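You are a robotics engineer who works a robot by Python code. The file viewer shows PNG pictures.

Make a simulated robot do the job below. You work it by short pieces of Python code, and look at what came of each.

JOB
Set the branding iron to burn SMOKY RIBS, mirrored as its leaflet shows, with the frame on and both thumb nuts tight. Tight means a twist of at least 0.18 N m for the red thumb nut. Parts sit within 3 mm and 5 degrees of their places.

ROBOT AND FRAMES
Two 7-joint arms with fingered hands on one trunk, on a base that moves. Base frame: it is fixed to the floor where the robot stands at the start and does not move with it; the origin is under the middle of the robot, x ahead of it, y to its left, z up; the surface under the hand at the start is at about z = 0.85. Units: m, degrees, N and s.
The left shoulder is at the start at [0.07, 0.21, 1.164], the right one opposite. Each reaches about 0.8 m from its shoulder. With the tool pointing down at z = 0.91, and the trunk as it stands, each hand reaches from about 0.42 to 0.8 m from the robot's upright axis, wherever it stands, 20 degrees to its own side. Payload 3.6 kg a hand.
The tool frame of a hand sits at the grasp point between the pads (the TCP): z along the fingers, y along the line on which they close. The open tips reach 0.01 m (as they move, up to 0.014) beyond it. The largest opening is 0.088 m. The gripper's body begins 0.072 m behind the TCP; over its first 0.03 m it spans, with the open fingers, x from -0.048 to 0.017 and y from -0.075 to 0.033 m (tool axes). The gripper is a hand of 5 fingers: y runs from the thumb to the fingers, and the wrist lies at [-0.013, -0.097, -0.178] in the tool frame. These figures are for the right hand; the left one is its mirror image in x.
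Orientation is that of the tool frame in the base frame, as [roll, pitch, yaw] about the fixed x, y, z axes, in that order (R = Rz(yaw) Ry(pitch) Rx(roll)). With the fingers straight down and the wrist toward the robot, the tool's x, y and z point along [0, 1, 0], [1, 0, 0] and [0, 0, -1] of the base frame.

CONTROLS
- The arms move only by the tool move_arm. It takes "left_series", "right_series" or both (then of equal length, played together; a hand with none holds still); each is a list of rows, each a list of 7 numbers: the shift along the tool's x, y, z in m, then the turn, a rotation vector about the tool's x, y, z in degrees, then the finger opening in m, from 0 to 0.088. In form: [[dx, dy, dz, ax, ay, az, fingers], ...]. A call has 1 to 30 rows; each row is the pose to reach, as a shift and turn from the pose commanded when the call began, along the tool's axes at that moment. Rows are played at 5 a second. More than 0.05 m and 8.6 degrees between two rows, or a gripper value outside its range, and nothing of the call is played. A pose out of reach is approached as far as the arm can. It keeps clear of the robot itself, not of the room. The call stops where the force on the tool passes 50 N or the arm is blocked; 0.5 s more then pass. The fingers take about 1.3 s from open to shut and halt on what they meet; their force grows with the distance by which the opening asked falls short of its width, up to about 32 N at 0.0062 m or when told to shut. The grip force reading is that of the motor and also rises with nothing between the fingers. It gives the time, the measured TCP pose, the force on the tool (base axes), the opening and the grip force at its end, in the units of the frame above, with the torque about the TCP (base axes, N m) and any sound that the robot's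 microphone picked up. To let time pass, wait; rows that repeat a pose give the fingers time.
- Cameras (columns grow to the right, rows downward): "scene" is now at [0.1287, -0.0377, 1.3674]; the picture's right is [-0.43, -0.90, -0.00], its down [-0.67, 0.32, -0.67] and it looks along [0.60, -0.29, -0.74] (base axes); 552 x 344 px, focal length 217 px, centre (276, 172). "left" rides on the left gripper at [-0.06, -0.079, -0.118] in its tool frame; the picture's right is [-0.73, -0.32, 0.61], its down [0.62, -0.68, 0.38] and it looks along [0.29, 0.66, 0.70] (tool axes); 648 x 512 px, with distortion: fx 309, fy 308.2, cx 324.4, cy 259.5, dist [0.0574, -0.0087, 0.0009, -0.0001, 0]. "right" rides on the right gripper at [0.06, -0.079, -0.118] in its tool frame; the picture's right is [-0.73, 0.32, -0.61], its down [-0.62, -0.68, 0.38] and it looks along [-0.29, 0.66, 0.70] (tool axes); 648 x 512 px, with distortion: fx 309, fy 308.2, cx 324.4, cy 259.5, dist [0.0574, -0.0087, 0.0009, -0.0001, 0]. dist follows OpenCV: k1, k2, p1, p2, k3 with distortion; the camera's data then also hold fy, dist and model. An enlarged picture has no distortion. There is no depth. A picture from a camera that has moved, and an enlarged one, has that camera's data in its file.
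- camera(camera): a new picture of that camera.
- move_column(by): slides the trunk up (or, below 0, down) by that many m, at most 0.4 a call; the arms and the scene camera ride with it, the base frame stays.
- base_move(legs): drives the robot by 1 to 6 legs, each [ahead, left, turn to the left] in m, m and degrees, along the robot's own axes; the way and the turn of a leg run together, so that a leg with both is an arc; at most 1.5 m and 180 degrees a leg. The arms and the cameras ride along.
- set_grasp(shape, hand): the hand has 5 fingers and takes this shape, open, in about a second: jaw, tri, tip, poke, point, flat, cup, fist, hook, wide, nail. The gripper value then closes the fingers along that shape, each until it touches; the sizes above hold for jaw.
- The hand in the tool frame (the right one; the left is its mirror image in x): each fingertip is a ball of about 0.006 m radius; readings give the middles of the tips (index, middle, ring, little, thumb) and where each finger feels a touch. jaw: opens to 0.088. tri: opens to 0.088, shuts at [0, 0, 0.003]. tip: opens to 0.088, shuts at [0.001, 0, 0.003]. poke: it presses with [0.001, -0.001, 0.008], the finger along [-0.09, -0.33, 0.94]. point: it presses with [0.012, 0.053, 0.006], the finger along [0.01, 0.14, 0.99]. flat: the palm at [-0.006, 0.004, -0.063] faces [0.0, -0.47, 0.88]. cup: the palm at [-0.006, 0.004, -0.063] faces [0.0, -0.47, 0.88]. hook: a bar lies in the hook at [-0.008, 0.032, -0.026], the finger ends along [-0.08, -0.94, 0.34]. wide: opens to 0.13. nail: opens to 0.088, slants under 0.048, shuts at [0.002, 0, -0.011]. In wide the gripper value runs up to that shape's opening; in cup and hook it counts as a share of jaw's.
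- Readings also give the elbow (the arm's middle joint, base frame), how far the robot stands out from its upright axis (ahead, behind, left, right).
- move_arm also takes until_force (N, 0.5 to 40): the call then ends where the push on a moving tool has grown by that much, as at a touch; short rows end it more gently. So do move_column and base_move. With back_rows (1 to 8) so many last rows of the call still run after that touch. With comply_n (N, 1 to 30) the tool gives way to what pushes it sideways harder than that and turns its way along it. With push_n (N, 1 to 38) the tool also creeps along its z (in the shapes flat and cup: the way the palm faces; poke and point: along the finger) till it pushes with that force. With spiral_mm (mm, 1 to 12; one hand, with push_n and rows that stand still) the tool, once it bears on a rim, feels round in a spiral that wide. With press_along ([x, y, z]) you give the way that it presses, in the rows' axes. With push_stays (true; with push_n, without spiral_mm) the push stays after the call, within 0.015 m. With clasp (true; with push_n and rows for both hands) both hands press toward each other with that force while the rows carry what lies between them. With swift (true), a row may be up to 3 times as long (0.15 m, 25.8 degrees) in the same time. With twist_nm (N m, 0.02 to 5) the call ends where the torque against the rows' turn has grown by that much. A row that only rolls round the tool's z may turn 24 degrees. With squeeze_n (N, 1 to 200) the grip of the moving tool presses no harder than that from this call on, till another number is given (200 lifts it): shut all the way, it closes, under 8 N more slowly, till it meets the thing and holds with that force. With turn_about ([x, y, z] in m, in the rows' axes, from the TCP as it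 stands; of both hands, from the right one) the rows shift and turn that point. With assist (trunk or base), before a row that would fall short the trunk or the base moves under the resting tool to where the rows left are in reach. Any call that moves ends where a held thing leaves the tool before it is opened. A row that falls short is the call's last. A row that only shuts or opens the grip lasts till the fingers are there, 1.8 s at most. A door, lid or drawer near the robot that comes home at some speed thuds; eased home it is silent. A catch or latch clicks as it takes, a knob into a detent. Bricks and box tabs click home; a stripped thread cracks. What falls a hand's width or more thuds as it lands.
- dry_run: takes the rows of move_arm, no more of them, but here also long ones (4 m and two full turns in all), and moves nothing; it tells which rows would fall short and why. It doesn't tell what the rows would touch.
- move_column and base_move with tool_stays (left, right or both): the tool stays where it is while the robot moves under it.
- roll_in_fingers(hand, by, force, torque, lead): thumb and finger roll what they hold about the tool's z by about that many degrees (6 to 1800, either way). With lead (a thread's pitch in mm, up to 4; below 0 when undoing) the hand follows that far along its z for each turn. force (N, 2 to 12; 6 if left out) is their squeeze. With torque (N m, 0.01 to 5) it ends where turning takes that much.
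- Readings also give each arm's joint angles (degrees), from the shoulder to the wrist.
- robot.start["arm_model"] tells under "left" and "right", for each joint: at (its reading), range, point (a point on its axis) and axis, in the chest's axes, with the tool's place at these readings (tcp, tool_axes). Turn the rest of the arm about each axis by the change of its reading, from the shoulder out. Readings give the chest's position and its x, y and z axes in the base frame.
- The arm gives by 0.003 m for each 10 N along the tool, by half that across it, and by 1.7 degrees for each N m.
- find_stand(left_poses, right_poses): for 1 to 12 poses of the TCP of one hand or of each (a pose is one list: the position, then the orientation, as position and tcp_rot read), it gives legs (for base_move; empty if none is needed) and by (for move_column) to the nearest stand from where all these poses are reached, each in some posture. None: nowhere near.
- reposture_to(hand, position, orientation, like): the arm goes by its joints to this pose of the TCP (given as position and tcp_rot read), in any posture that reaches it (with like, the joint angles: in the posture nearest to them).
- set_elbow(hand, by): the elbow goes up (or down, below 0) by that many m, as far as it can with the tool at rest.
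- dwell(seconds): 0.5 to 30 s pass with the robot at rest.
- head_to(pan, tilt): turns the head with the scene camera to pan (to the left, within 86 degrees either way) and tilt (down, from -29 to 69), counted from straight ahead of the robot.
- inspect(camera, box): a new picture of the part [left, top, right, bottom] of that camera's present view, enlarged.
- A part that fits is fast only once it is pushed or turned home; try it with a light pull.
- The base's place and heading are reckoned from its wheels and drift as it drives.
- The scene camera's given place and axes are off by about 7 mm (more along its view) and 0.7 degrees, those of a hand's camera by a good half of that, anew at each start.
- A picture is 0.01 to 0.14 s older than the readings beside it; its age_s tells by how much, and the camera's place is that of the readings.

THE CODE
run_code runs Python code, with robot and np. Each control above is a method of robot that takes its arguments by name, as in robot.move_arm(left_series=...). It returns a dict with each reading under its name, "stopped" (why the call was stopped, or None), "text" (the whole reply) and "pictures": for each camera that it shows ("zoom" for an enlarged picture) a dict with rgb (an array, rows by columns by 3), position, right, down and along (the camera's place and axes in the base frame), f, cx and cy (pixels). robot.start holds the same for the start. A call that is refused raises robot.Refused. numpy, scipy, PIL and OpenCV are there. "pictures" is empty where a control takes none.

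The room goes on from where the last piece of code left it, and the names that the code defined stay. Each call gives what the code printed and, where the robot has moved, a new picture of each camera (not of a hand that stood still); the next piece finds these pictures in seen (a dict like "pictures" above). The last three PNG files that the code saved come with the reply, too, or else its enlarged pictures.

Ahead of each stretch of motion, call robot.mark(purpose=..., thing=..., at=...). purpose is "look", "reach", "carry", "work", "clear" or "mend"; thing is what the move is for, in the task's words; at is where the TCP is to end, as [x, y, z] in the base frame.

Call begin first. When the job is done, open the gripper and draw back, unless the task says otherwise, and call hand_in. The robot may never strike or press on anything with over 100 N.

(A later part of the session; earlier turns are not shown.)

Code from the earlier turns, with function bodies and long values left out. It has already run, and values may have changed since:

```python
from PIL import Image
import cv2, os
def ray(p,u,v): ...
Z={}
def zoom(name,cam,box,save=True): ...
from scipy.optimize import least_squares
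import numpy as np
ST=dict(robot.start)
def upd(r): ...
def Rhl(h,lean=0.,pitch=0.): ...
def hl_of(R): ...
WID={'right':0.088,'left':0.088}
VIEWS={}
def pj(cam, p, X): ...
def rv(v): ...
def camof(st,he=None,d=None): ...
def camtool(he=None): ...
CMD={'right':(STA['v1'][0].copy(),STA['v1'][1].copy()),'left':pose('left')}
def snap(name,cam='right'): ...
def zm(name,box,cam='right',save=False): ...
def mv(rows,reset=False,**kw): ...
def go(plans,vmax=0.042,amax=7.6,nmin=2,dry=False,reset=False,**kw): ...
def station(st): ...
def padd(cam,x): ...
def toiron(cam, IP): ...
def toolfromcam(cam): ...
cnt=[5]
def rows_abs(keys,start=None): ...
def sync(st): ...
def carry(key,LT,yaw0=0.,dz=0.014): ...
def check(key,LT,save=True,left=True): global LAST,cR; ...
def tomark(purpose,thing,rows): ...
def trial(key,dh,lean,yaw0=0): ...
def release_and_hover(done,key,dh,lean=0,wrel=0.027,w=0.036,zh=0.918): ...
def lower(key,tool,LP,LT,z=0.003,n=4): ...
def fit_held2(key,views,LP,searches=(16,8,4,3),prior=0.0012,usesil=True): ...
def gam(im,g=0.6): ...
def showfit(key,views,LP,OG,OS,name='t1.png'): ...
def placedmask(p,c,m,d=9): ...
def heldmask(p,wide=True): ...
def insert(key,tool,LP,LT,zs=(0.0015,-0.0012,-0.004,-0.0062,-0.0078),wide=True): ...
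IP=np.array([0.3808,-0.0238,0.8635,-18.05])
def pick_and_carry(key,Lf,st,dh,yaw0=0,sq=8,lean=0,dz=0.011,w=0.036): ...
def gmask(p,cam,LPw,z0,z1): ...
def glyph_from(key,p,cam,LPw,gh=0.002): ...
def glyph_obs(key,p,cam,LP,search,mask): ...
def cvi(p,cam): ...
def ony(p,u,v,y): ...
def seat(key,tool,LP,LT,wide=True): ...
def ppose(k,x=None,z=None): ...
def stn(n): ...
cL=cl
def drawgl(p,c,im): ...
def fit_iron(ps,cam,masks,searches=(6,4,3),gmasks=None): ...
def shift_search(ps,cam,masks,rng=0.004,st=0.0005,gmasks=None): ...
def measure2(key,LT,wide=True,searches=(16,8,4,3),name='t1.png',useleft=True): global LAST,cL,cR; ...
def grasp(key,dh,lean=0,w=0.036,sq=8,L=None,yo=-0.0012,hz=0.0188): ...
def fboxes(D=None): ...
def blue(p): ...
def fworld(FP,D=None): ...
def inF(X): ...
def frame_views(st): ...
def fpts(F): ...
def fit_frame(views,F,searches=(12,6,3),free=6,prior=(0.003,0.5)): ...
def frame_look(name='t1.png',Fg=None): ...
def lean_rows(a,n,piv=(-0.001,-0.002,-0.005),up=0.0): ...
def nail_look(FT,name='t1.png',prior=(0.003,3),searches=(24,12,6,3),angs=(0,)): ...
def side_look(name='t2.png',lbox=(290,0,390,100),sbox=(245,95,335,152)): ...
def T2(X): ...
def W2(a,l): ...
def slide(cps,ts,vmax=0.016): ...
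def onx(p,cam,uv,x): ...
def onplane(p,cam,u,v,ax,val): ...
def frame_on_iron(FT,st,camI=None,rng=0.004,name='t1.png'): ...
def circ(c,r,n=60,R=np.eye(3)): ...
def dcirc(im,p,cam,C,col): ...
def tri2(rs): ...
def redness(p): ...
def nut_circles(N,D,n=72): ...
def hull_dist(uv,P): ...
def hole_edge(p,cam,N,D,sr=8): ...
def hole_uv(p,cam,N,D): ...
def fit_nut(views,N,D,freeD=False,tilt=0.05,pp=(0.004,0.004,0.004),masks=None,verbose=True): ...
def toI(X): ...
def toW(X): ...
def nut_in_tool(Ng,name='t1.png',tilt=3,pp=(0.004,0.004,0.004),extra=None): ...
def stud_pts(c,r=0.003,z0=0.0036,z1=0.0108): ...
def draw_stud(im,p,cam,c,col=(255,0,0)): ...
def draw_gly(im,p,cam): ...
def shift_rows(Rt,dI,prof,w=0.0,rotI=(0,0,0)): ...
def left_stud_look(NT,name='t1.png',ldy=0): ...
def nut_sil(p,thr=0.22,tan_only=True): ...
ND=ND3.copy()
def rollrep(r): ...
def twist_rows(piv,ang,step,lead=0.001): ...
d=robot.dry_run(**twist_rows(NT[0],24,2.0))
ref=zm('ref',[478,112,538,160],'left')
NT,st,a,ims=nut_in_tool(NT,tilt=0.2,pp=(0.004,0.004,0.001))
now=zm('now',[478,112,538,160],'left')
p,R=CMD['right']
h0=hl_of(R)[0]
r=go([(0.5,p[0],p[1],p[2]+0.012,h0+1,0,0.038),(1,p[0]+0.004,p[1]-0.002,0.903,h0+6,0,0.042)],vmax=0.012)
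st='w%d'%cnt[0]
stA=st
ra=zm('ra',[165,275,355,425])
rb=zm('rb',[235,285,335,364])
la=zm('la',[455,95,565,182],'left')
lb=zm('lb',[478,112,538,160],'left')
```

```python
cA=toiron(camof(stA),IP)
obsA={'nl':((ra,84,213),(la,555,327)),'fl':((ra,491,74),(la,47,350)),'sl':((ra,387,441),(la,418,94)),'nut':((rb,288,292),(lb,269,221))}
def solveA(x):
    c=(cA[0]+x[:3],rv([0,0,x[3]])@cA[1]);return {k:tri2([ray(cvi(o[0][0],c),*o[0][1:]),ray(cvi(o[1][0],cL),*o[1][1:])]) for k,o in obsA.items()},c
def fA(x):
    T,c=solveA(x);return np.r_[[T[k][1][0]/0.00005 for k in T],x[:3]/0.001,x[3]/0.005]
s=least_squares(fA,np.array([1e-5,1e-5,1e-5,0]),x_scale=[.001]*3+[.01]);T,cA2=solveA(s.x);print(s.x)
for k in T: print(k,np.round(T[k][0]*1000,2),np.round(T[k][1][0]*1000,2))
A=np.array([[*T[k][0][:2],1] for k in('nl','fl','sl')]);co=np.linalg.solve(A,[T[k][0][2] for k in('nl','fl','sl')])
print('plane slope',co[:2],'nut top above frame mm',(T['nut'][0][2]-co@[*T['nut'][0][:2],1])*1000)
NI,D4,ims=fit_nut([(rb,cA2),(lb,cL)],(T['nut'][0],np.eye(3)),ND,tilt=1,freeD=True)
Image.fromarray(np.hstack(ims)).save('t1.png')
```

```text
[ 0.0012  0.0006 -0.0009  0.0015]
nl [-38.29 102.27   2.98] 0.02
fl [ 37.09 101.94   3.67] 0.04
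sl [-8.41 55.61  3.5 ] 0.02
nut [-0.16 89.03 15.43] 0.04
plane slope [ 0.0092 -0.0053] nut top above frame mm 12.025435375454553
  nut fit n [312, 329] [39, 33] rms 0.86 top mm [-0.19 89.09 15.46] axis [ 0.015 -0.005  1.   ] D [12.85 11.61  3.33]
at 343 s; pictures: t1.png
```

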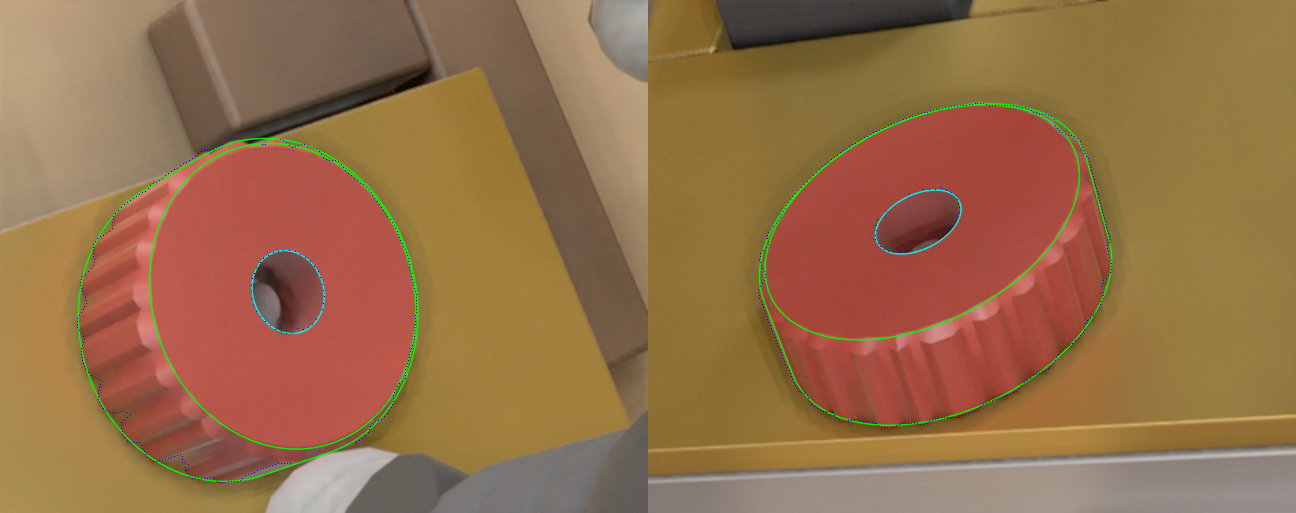

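```python
p,R=CMD['right'];h0,l0=hl_of(R);X1=np.array([0.6164,-0.0818,0.862])
keys=[(0.12,p[0]+0.07*(X1[0]-p[0]),p[1]+0.07*(X1[1]-p[1]),0.912,h0+4,0,0.048),(0.5,(p[0]+X1[0])/2,(p[1]+X1[1])/2,0.92,44,0,0.068),(0.88,p[0]+0.94*(X1[0]-p[0]),p[1]+0.94*(X1[1]-p[1]),0.903,66,0,0.085),(1,X1[0],X1[1],0.889,69,0,0.088)]
r=go(keys,vmax=0.034,dry=True)
SR=toW([0,-0.0923,0.0108])
for h in (100,115,130,145):
    rr=robot.dry_run(right_series=rows_abs([(X1[0],X1[1],0.889,69,0,0.03),(X1[0],X1[1],0.861,72,0,0.03),(SR[0],SR[1],0.91,h,0,0.03),(SR[0],SR[1],0.878,h,0,0.03),(SR[0],SR[1],0.878,h-50,0,0.03)]));print(h,rr['text'].split('\nright fingertips')[0])
if 'every row' in r['text']:
    robot.mark(purpose='reach',thing='second thumb nut',at=[float(X1[0]),float(X1[1]),0.861])
    r=go(keys,vmax=0.034)
    r=upd(robot.set_grasp(shape='tip',hand='right'));WID['right']=0.088
    tp,tR=CMD['right']
    NT,st,a,ims=nut_in_tool((tR.T@(X1-tp),tR.T),tilt=0.2,pp=(0.004,0.004,0.002))
    tool=toolfromcam(camof(st));print(tool[0]+tool[1]@NT[0])
```

```text
10 rows: every row is in reach
100 every row is in reach
115 every row is in reach
130 every row is in reach
145 every row is in reach
right meas-pred mm [ 0.7 -0.1  0.9] deg [ 0.06 -0.13  0.1 ]
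 t 345.5 stop: None | pos [0.6171, -0.0819, 0.8899] [179.9, 0.1, 159.1] F [0.4, 0.0, -0.3] M [0.0, 0.01, -0.01] w 0.0849 gf 0.1 q [85.8, 28.1, -103.1, 66.5, 118.6, -44.6, -44.4]
  nut fit n [248] [40] rms 0.72 top mm [ 0.58 -1.45 28.35] axis [-0.005  0.005 -1.   ] D [12.86 11.45  3.29]
  tips mm [[0.9, 46.2, 3.4], [-0.5, -49.0, 1.3]] mid [ 0.2 -1.4  2.3]
[ 0.6158 -0.0831  0.8613]
at 347 s; pictures: scene, right, t1.png
```

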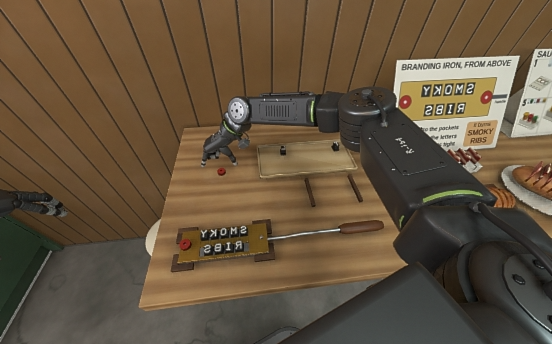

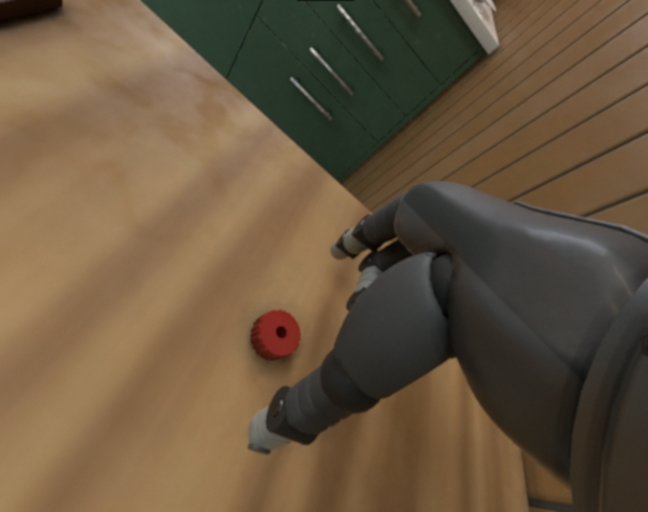

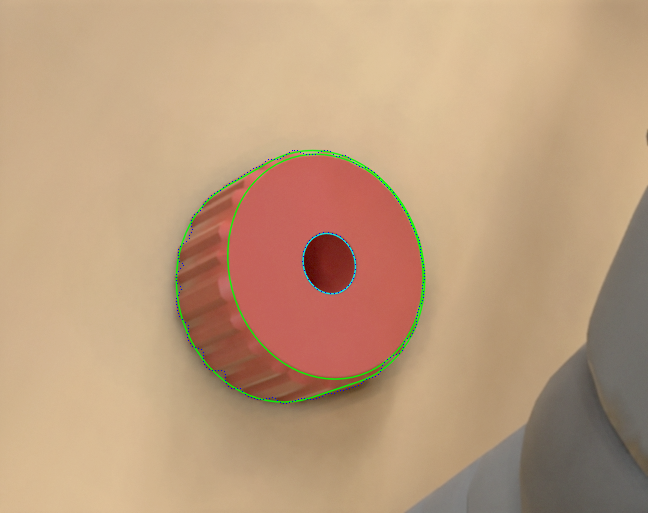

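```python
d=NT[0]-np.array([0.0008,0.0001,-0.0003])
rows={'right_series':[[*map(float,d*[a,a,b]),0,0,-3.0*a,w] for a,b,w in ((0.3,0.1,0.075),(0.6,0.35,0.062),(0.9,0.65,0.050),(1,0.9,0.042),(1,1,0.040))]}
r=mv(rows)
NT,st,a,ims=nut_in_tool((NT[0]-d,NT[1]),tilt=0.2,pp=(0.004,0.004,0.001))
```

```text
right meas-pred mm [ 0.7 -1.5  0.5] deg [-0.05  0.25 -0.32]
 t 350.8 stop: None | pos [0.6169, -0.0848, 0.8611] [-179.9, -0.2, 161.7] F [-0.5, 0.4, 0.0] M [-0.02, 0.01, 0.02] w 0.0374 gf 0.0 q [81.5, 26.6, -101.0, 62.2, 119.2, -45.7, -50.9]
  nut fit n [293] [40] rms 0.82 top mm [ 0.97  0.6  -1.27] axis [-0.009  0.006 -1.   ] D [12.86 11.45  3.29]
  tips mm [[-0.9, 22.8, 3.3], [-0.2, -23.8, 2.0]] mid [-0.6 -0.5  2.6]
at 351 s; pictures: scene, right, t1.png
```

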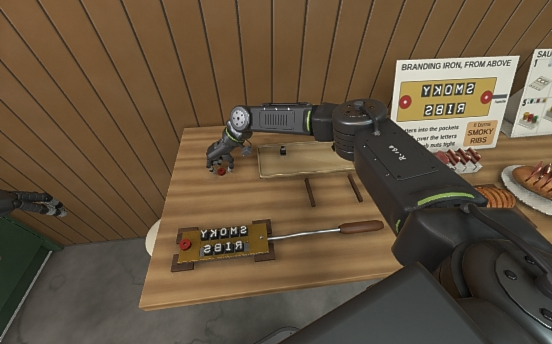

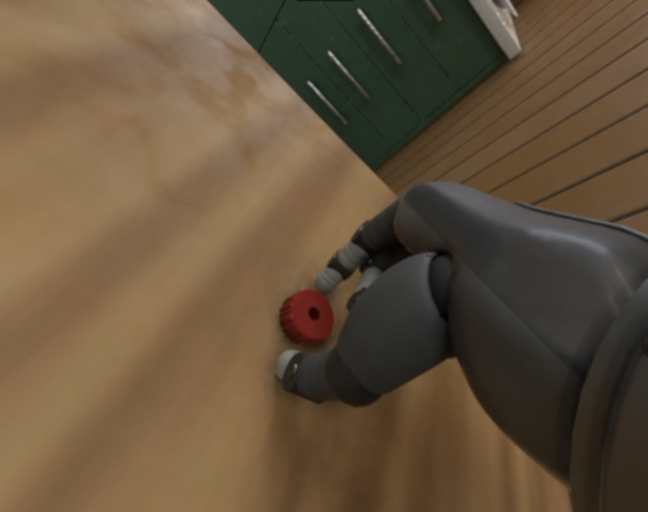

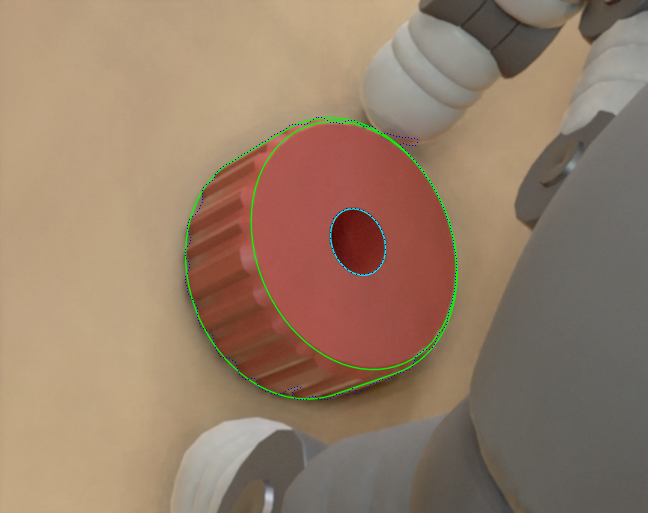

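```python
d=np.array([0.0004,0.0005,-0.0007])
r=mv({'right_series':[[*map(float,d),0,0,0,0.033],[*map(float,d),0,0,0,0.0]]},squeeze_n=8)
NT,st,a,ims=nut_in_tool((NT[0]-d,NT[1]),tilt=2,pp=(0.004,0.004,0.001))
```

```text
right meas-pred mm [-0.2 -1.   1.4] deg [-0.04  0.2  -0.26]
 t 352.7 stop: None | pos [0.6159, -0.084, 0.8628] [-179.9, -0.2, 161.7] F [-0.2, -0.8, -0.2] M [0.01, 0.01, 0.03] w 0.0196 gf 8.1 q [81.6, 26.7, -101.0, 62.3, 119.1, -45.7, -50.7]
   ['right_touch: [[-0.0009, 0.0123, 0.0034], -, -, -, [0.0003, -0.013, 0.0028]]']
  nut fit n [161] [40] rms 0.72 top mm [ 0.54 -0.49 -0.33] axis [-0.011 -0.    -1.   ] D [12.86 11.45  3.29]
  tips mm [[-0.4, 15.9, 3.0], [-0.1, -16.7, 3.4]] mid [-0.2 -0.4  3.2]
at 353 s; pictures: scene, right, t1.png
```

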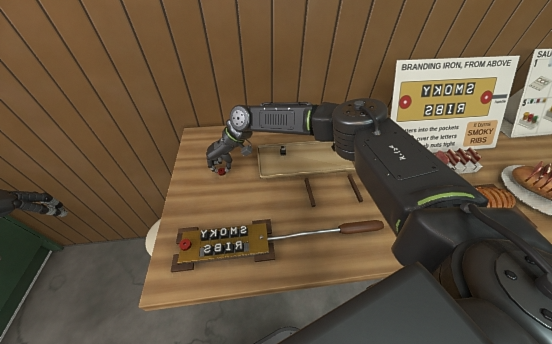

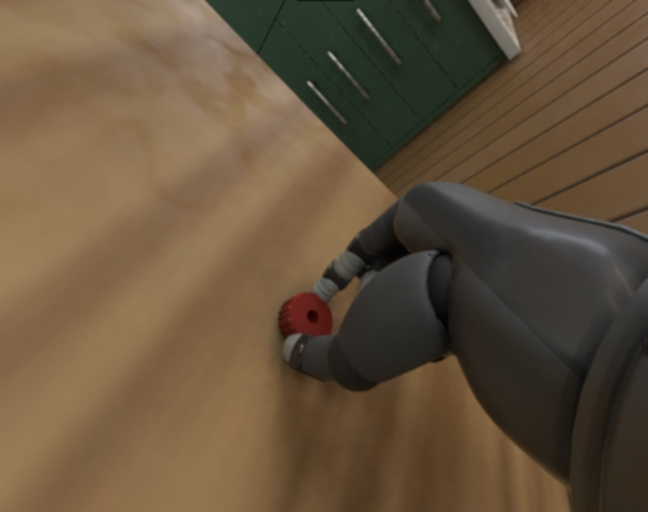

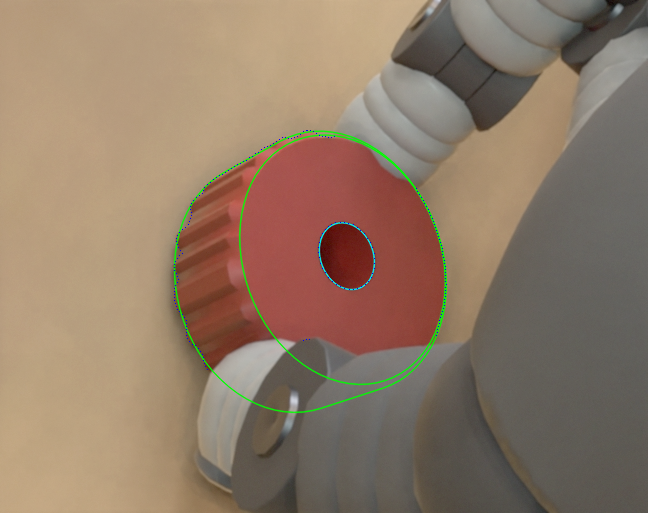

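```python
p,R=CMD['right'];hN=115;h0=hl_of(R)[0]
Rt=Rhl(hN,0);tg=SR-Rt@np.array([NT[0][0],NT[0][1],0]);tg[2]=0.912
keys=[(0.12,p[0]+0.02*(tg[0]-p[0]),p[1]+0.02*(tg[1]-p[1]),0.888,h0+2,0,0.0),(0.5,(p[0]+tg[0])/2,(p[1]+tg[1])/2,0.922,(h0+hN)/2,0,0.0),(0.9,tg[0]+0.04*(p[0]-tg[0]),tg[1]+0.04*(p[1]-tg[1]),0.919,hN-1.5,0,0.0),(1,*tg,hN,0,0.0)]
r=go(keys,vmax=0.032,dry=True)
if 'every row' in r['text']:
    robot.mark(purpose='carry',thing='second thumb nut, to the right stud',at=[float(tg[0]),float(tg[1]),0.884])
    r=go(keys,vmax=0.032)
    NT,st,a,ims=nut_in_tool(NT,tilt=3,pp=(0.004,0.004,0.001))
    snap('lf','left');pl=zm('lfb',[480,0,600,95],'left');zoom('s8','scene',[225,205,305,255],False)
    Image.fromarray(np.hstack([gam(pl['rgb']),cv2.resize(Z['s8']['rgb'],(823,513))])).save('t2.png')
```

```text
12 rows: every row is in reach
right meas-pred mm [-0.9  1.   0. ] deg [-0.19 -0.31 -0.  ]
 t 355.9 stop: None | pos [0.3516, -0.1099, 0.912] [-179.7, 0.2, -155.0] F [0.5, 0.1, -0.4] M [-0.02, -0.01, -0.01] w 0.02 gf 9.0 q [90.1, 54.9, -105.6, 122.1, 113.8, -54.3, -60.8]
   ['right_touch: [[0.0004, 0.0119, 0.0032], -, -, -, [-0.0002, -0.0134, 0.0039]]']
  nut fit n [125] [40] rms 0.70 top mm [-0.4   0.65  1.39] axis [-0.009 -0.009 -1.   ] D [12.86 11.45  3.29]
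  tips mm [[-0.4, 15.9, 3.0], [-0.1, -16.7, 3.4]] mid [-0.2 -0.4  3.2]
at 356 s; pictures: scene, right, t1.png, t2.png
```

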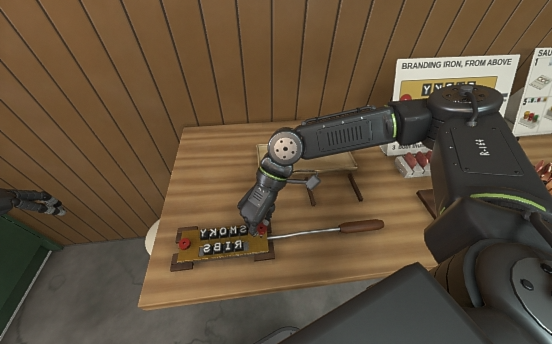

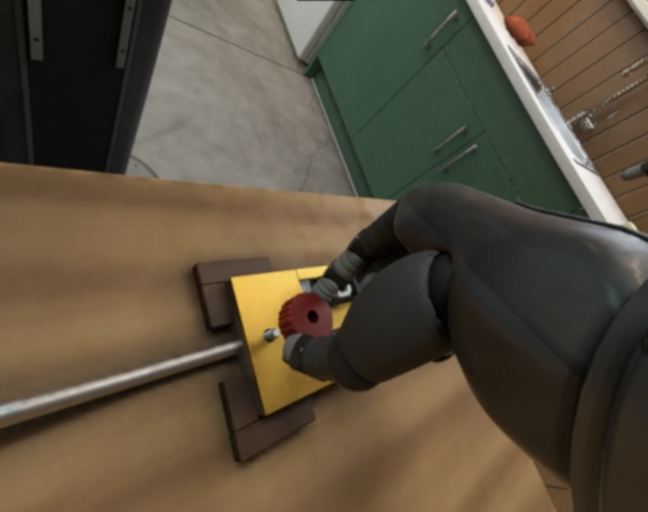

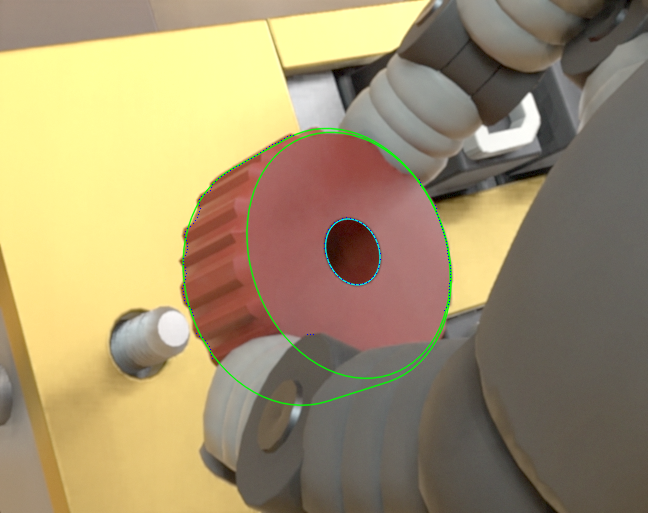

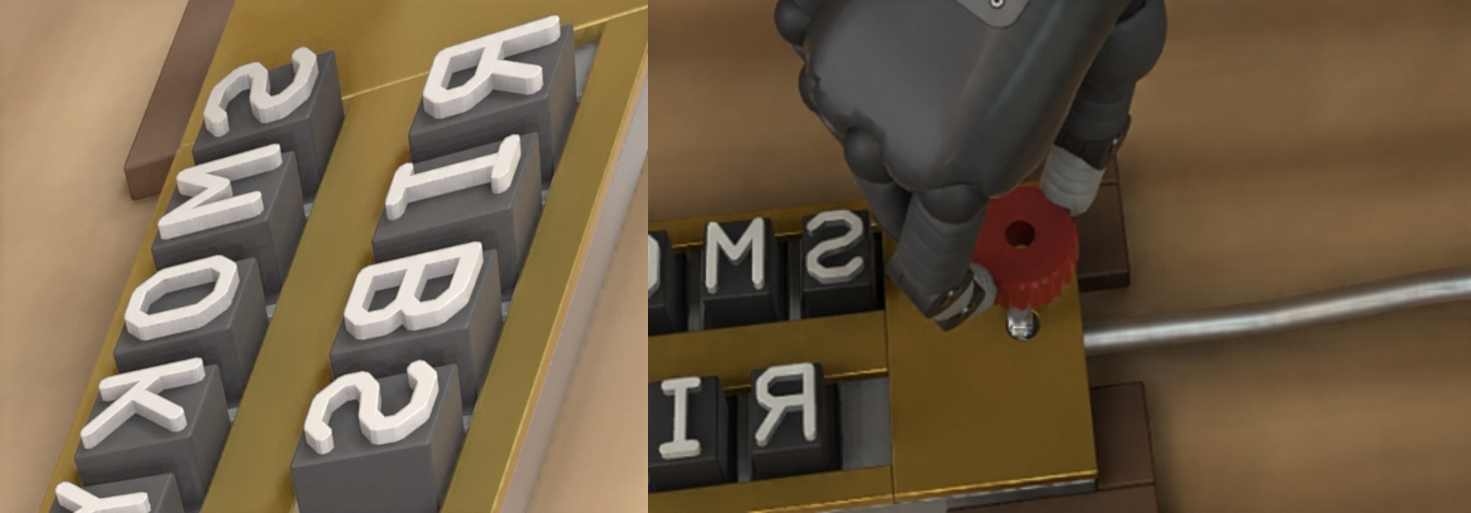

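```python
stB=st
sz=dict(zoom('s9','scene',[246,222,278,242],False));rs=zm('rs',[250,315,294,350]);rf=zm('rf',[205,255,405,420])
Image.fromarray(np.hstack([cv2.resize(gam(sz['rgb']),(1104,688),interpolation=cv2.INTER_CUBIC)])).save('t1.png')
Image.fromarray(np.hstack([rs['rgb'],rf['rgb']])).save('t2.png')
print(sz['rgb'].shape,sz['f'],rs['rgb'].shape)
```

```text
(344, 552, 3) 3470.7 (513, 648, 3)
at 356 s; pictures: t1.png, t2.png
```

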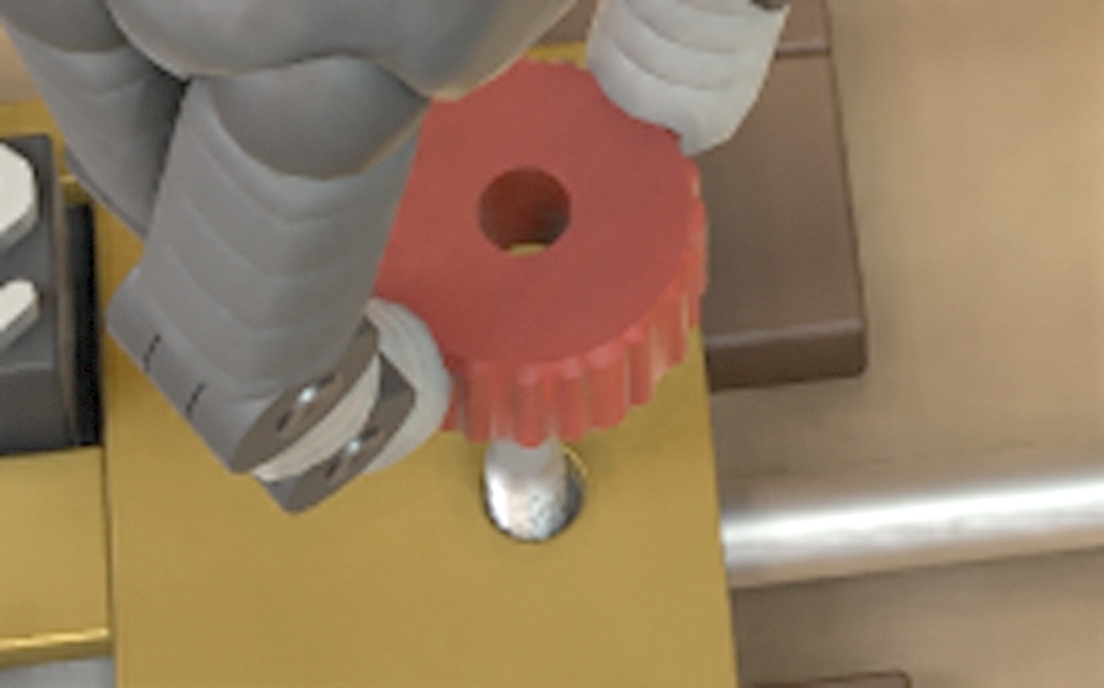

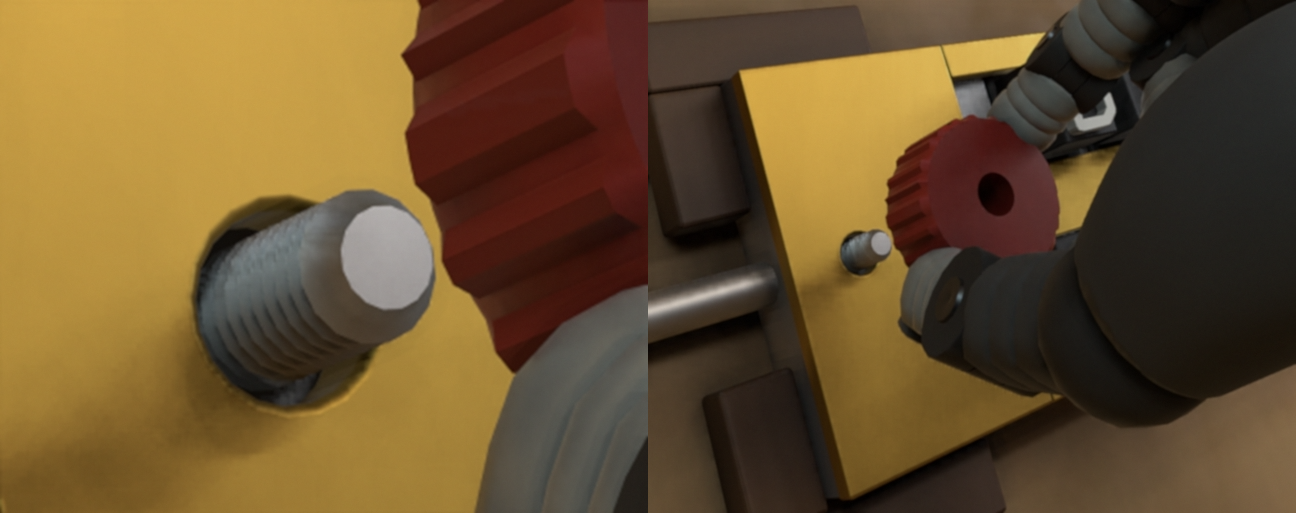

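```python
cB=toiron(camof(stB),IP)
for z in (0.0026,0.0036,0.0046):
    c1=onplane(rf,cB,91,72,2,z);c2=onplane(rf,cB,200,499,2,z);c3=onplane(rf,cB,294,46,2,z);print(z,np.round(c1*1000,2),np.round(c2*1000,2),np.round(c3*1000,2),np.linalg.norm(c1-c2),np.linalg.norm(c1-c3))
S=onplane(rs,cB,386.5,257,2,0.0107);print('stud',S*1000)
cS=toiron((np.array(sz['position']),np.array([sz['right'],sz['down'],sz['along']]).T),IP)
def sray(q,c,u,v): return ray(cvi(q,c),(u+0.5)/2-0.5,(v+0.5)/2-0.5)
o,dd=sray(sz,cS,524.5,455);Ss=o+dd*(S[2]-o[2])/dd[2];print('stud by scene',Ss*1000)
cS2=(cS[0]+(S-Ss),cS[1])
a=VIEWS[stB+'n'];ct=camtool();uvh=pj(ct,a,NT[0][None])[0]
X,e=tri2([ray(cvi(a,cB),*uvh),sray(sz,cS2,524.5,211.5)]);print('nut top',X*1000,np.array(e)*1000)
toolB=toolfromcam(cB);print('in tool',toolB[1].T@(X-toolB[0])*1000,'single view',(toolB[0]+toolB[1]@NT[0])*1000)
print('offset',(X-S)*1000, 'tool z in iron',toolB[1][:,2])
```

```text
0.0026 [ -38.75 -104.04    2.6 ] [  37.53 -104.69    2.6 ] [-38.83 -56.49   2.6 ] 0.07629072892425269 0.047551531251138875
0.0036 [ -38.45 -104.54    3.6 ] [  37.37 -105.19    3.6 ] [-38.52 -57.28   3.6 ] 0.0758224637455154 0.047259664511962056
0.0046 [ -38.14 -105.05    4.6 ] [  37.21 -105.69    4.6 ] [-38.21 -58.08   4.6 ] 0.07535419856677811 0.0469677977727852
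stud [ -0.7982 -90.0194  10.7   ]
stud by scene [  6.0233 -83.9161  10.7   ]
nut top [ -0.3045 -91.8707  48.5229] [0.1054 0.1054]
in tool [ 0.3486 -0.2428  0.0698] single view [ -0.3638 -90.7138  47.2027]
offset [ 0.4937 -1.8513 37.8229] tool z in iron [ 0.0027 -0.0006 -1.    ]
at 356 s; pictures: none, as the robot has not moved
```

```python
NT=(toolB[1].T@(X-toolB[0]),np.array(toolB[1].T))
C1=onplane(rf,cB,91,72,2,0.0036);C2=onplane(rf,cB,200,499,2,0.0036);C3=onplane(rf,cB,294,46,2,0.0036);SB=S.copy()
dI=np.array([S[0]-X[0],S[1]-X[1],-0.0243])
rows=shift_rows(toolB[1],dI,((0.5,0.14),(0.85,0.42),(1,0.7),(1,0.9),(1,1)))
tomark('carry','second thumb nut, onto the right stud',rows)
r=mv(rows)
def right_stud_pics():
    cnt[0]+=1;st='w%d'%cnt[0];full=station(st);c=toiron(camof(st),IP);ps=[]
    for k,C in enumerate((C1,C2,C3)):
        uv=pj(c,dict(full),C[None])[0];ps.append(zm(st+'c%d'%k,[uv[0]-27,uv[1]-21,uv[0]+27,uv[1]+21]))
    a=zm(st+'n',[240,268,372,372]);sz=dict(zoom('s9','scene',[244,222,284,247],False))
    return st,c,ps,a,sz
st,c,ps,a,sz=right_stud_pics()
ims=[]
for q,C in zip(ps,(C1,C2,C3)):
    im=q['rgb'].copy();u,v=pj(c,q,C[None])[0];cv2.circle(im,(int(u),int(v)),3,(0,255,0),1);ims.append(im);print(u,v)
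Image.fromarray(np.vstack([np.hstack(ims[:2]),np.hstack([ims[2],a['rgb']])])).save('t1.png')
Image.fromarray(cv2.resize(gam(sz['rgb']),(1104,688),interpolation=cv2.INTER_CUBIC)).save('t2.png')
```

```text
right meas-pred mm [0.5 0.8 0.7] deg [-0.19 -0.16 -0.  ]
 t 357.3 stop: None | pos [0.3529, -0.108, 0.8884] [-179.7, 0.1, -155.0] F [-1.3, 0.3, -0.5] M [0.01, -0.02, 0.0] w 0.0191 gf 7.0 q [87.0, 53.3, -107.3, 120.2, 111.3, -51.5, -62.1]
   ['right_touch: [[-0.0001, 0.0134, 0.0032], -, -, -, [-0.0013, -0.0123, 0.0032]]']
326.4909345621993 266.29606429734616
336.3705627764788 267.8313297652678
333.8555573745311 259.07988800517876
at 357 s; pictures: scene, right, t1.png, t2.png
```

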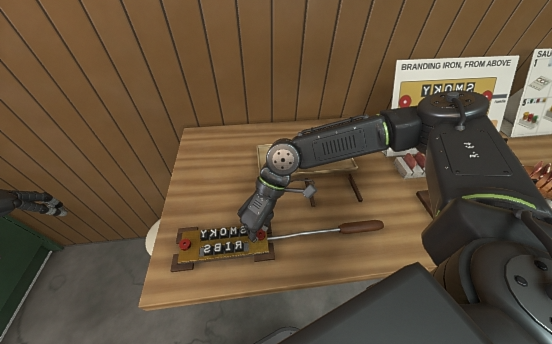

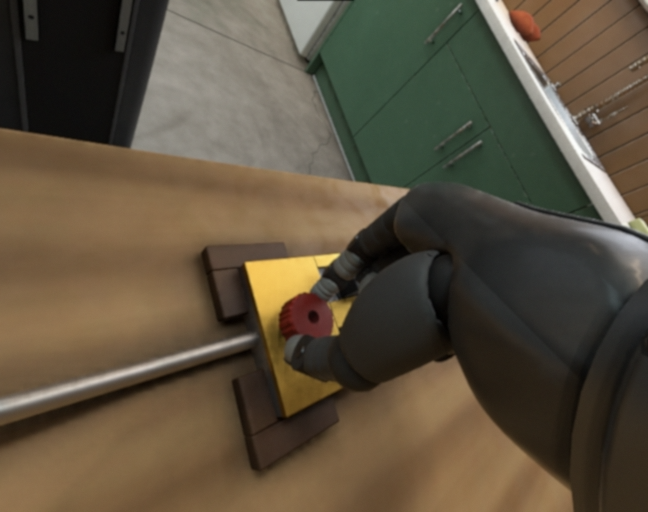

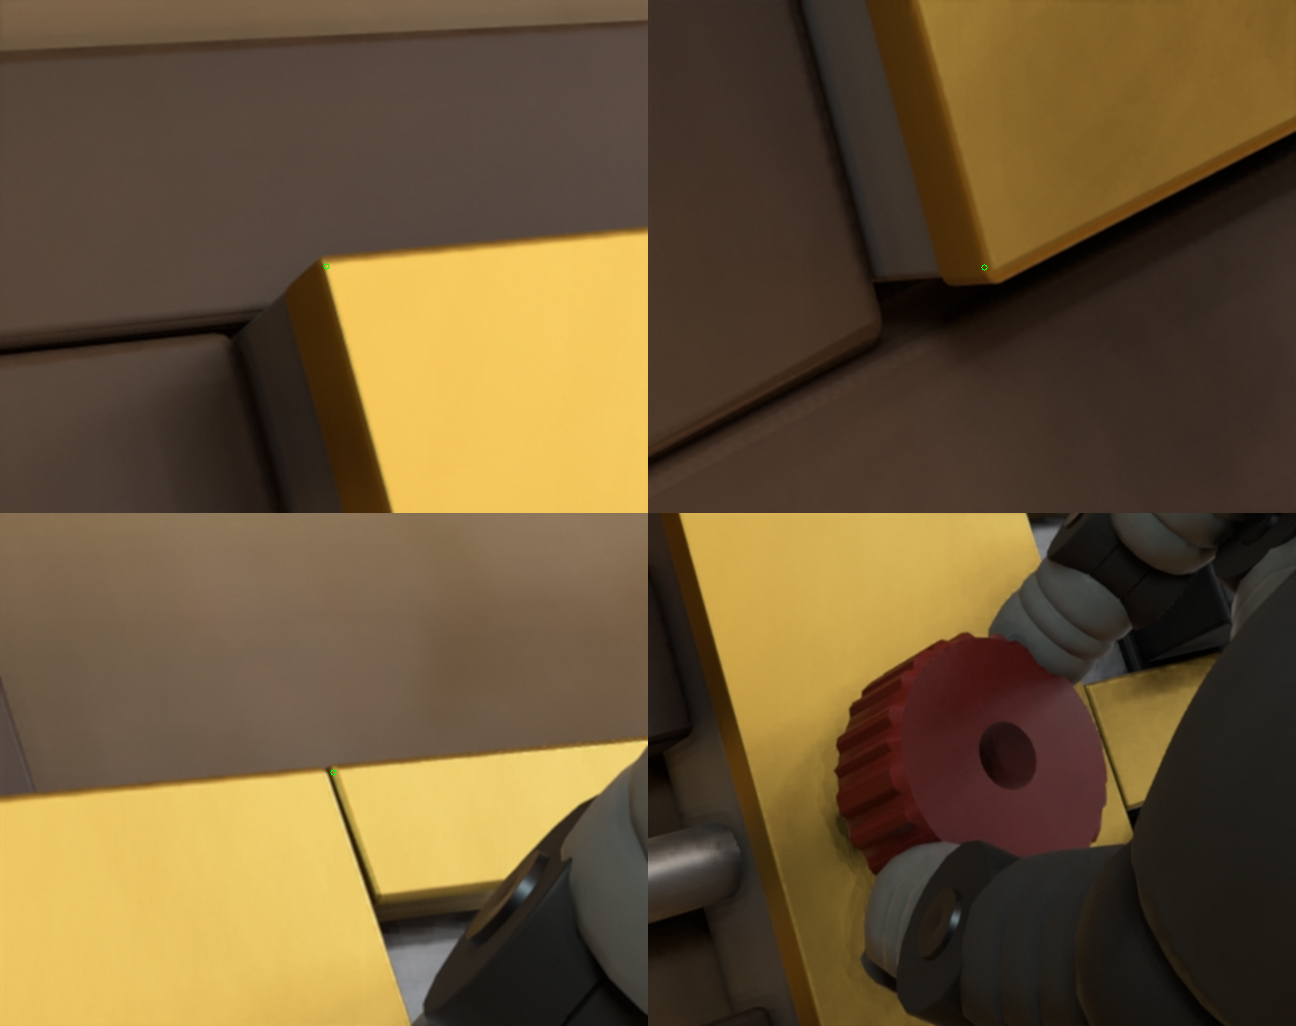

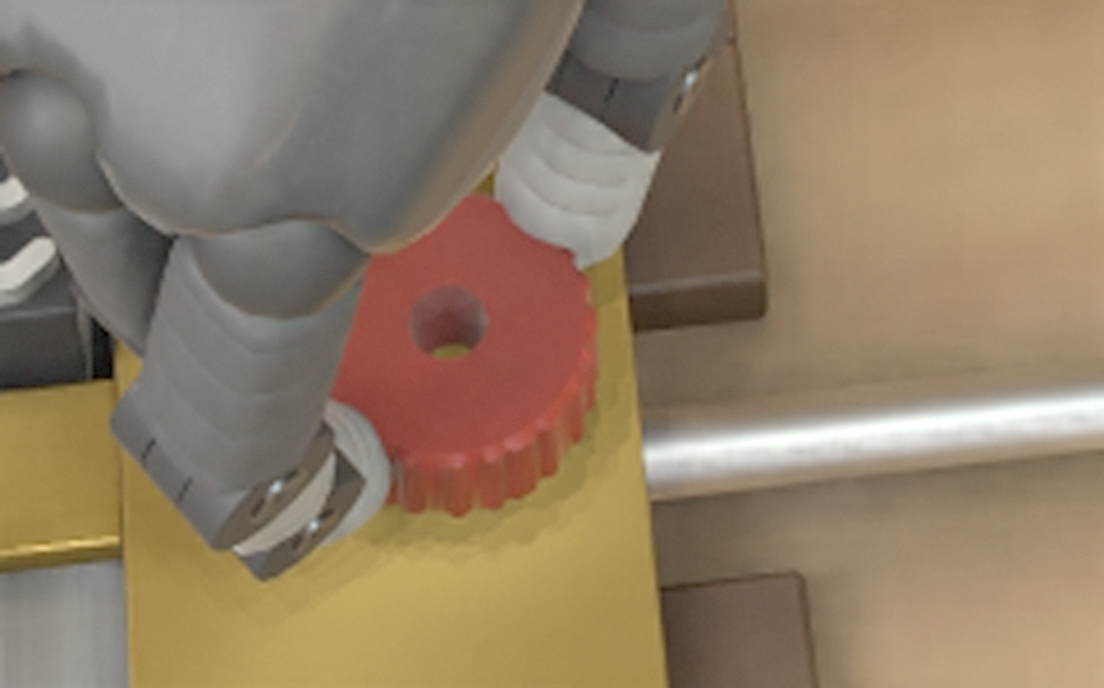

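```python
szB=None
def cam_by_corners(c,ps,uvs):
    def f(x):
        cc=padd(c,x);return np.r_[np.concatenate([pj(cc,q,C[None])[0]-uv for q,C,uv in zip(ps,(C1,C2,C3),uvs)])/2.5,x[:3]/0.002,x[3:]/np.radians(0.12)]
    s=least_squares(f,np.zeros(6),x_scale=[.001]*3+[.005]*3);print('  cam corr mm',np.round(s.x[:3]*1000,2),np.round(np.degrees(s.x[3:]),2),'res',np.round(s.fun[:6],1));return padd(c,s.x)
c2_=cam_by_corners(c,ps,[(322,260),(346,277),(329,255)])
toolC=toolfromcam(c2_)
NTh,_,ims=fit_nut([(a,ct)],NT,ND,tilt=1,pp=(0.004,0.004,0.0001))
Xn=toolC[0]+toolC[1]@NTh[0];print('nut top',Xn*1000,'offset',(Xn-SB)*1000)
# scene check: slot corner as the reference
cSn=toiron((np.array(sz['position']),np.array([sz['right'],sz['down'],sz['along']]).T),IP)
szo=dict(sz);szo.update({'f':3470.7})
print(sz['f'],sz['cx'],sz['cy'])
o,dd=sray(sz,cSn,122,538);K=o+dd*(0.0036-o[2])/dd[2]
o,dd=sray(sz,cSn,449,321);Xs=o+dd*(Xn[2]-o[2])/dd[2]
o,dd=sray(sz,cSn,650,500);E=o+dd*(0.0036-o[2])/dd[2]
print('scene: nut - right edge in y',(Xs-E)*1000,' nut - slot corner',(Xs-K)*1000,' stud - right edge',(SB[1]-(C1[1]+C2[1])/2)*1000)
Image.fromarray(ims[0]).save('t1.png')
```

```text
cam corr mm [-0.09  0.3  -1.25] [ 0.11  0.13 -0.18] res [-0.   0.9 -1.3 -0.3  1.7 -0.7]
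  nut fit n [163] [40] rms 0.89 top mm [-0.11 -0.05  0.21] axis [ 0.003  0.032 -0.999] D [12.86 11.45  3.29]
nut top [ -0.3761 -88.5105  23.1641] offset [ 0.4221  1.5089 12.4641]
2984.8 441.1 -688.0
scene: nut - right edge in y [ 9.6692 16.1834 19.5641]  nut - slot corner [  7.2639 -30.7207  19.5641]  stud - right edge 14.84561937783846
at 357 s; pictures: t1.png
```

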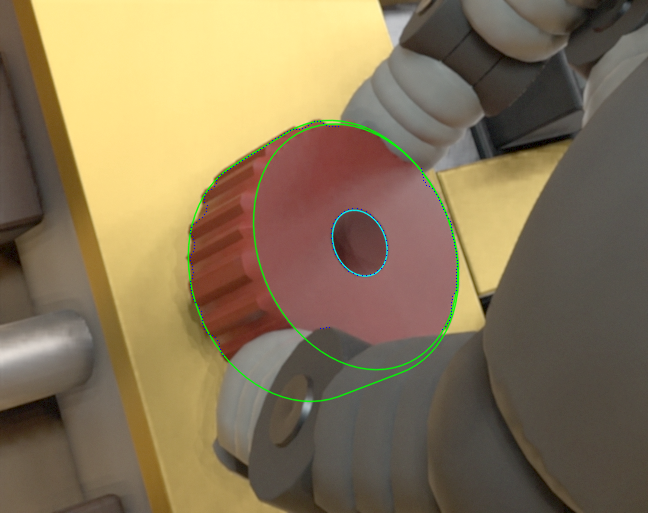

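```python
rows=shift_rows(toolC[1],np.array([-0.0004,-0.0013,-0.0042]),((0.8,0.0),(1,0.1),(1,0.28),(1,0.46),(1,0.64),(1,0.82),(1,1)))
tomark('carry','second thumb nut, onto the right stud',rows)
r=mv(rows,until_force=2.0)
st,c,ps,a,sz=right_stud_pics()
ims=[]
for q,C in zip(ps,(C1,C2,C3)):
    im=q['rgb'].copy();u,v=pj(c,q,C[None])[0];cv2.circle(im,(int(u),int(v)),3,(0,255,0),1);ims.append(im);print(u,v)
NTh,_,imn=fit_nut([(a,ct)],NTh,ND,tilt=2,pp=(0.004,0.004,0.0003))
Image.fromarray(np.vstack([np.hstack(ims[:2]),np.hstack([ims[2],imn[0]])])).save('t1.png')
Image.fromarray(cv2.resize(gam(sz['rgb']),(1104,688),interpolation=cv2.INTER_CUBIC)).save('t2.png')
```

```text
right meas-pred mm [ 0.1 -0.1 -0.3] deg [-0.06 -0.08 -0.  ]
 t 359.1 stop: stopped in row 7 (right hand): the force on the tool changed by as much as was asked; the commanded pose now lies on the row's line, as far along as the tool got | pos [0.3518, -0.1098, 0.8833] [-179.8, 0.1, -155.0] F [0.5, 0.6, -1.7] M [0.06, 0.01, 0.01] w 0.0201 gf 8.0 q [86.5, 53.7, -107.5, 120.2, 111.0, -51.4, -62.5]
   ["stopped in row 7 (right hand): the force on the tool changed by as much as was asked; the commanded pose now lies on the row's line, as far along as the tool got", 'right_touch: [[-0.0005, 0.0129, 0.0042], -, -, -, [-0.0001, -0.012, 0.002]]']
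324.8939999091165 265.00670962268975
328.46936051410546 264.18571561032627
326.5444173493476 263.5813379380344
  nut fit n [161] [40] rms 0.76 top mm [-0.5   0.46  0.68] axis [-0.012  0.024 -1.   ] D [12.86 11.45  3.29]
at 359 s; pictures: scene, right, t1.png, t2.png
```

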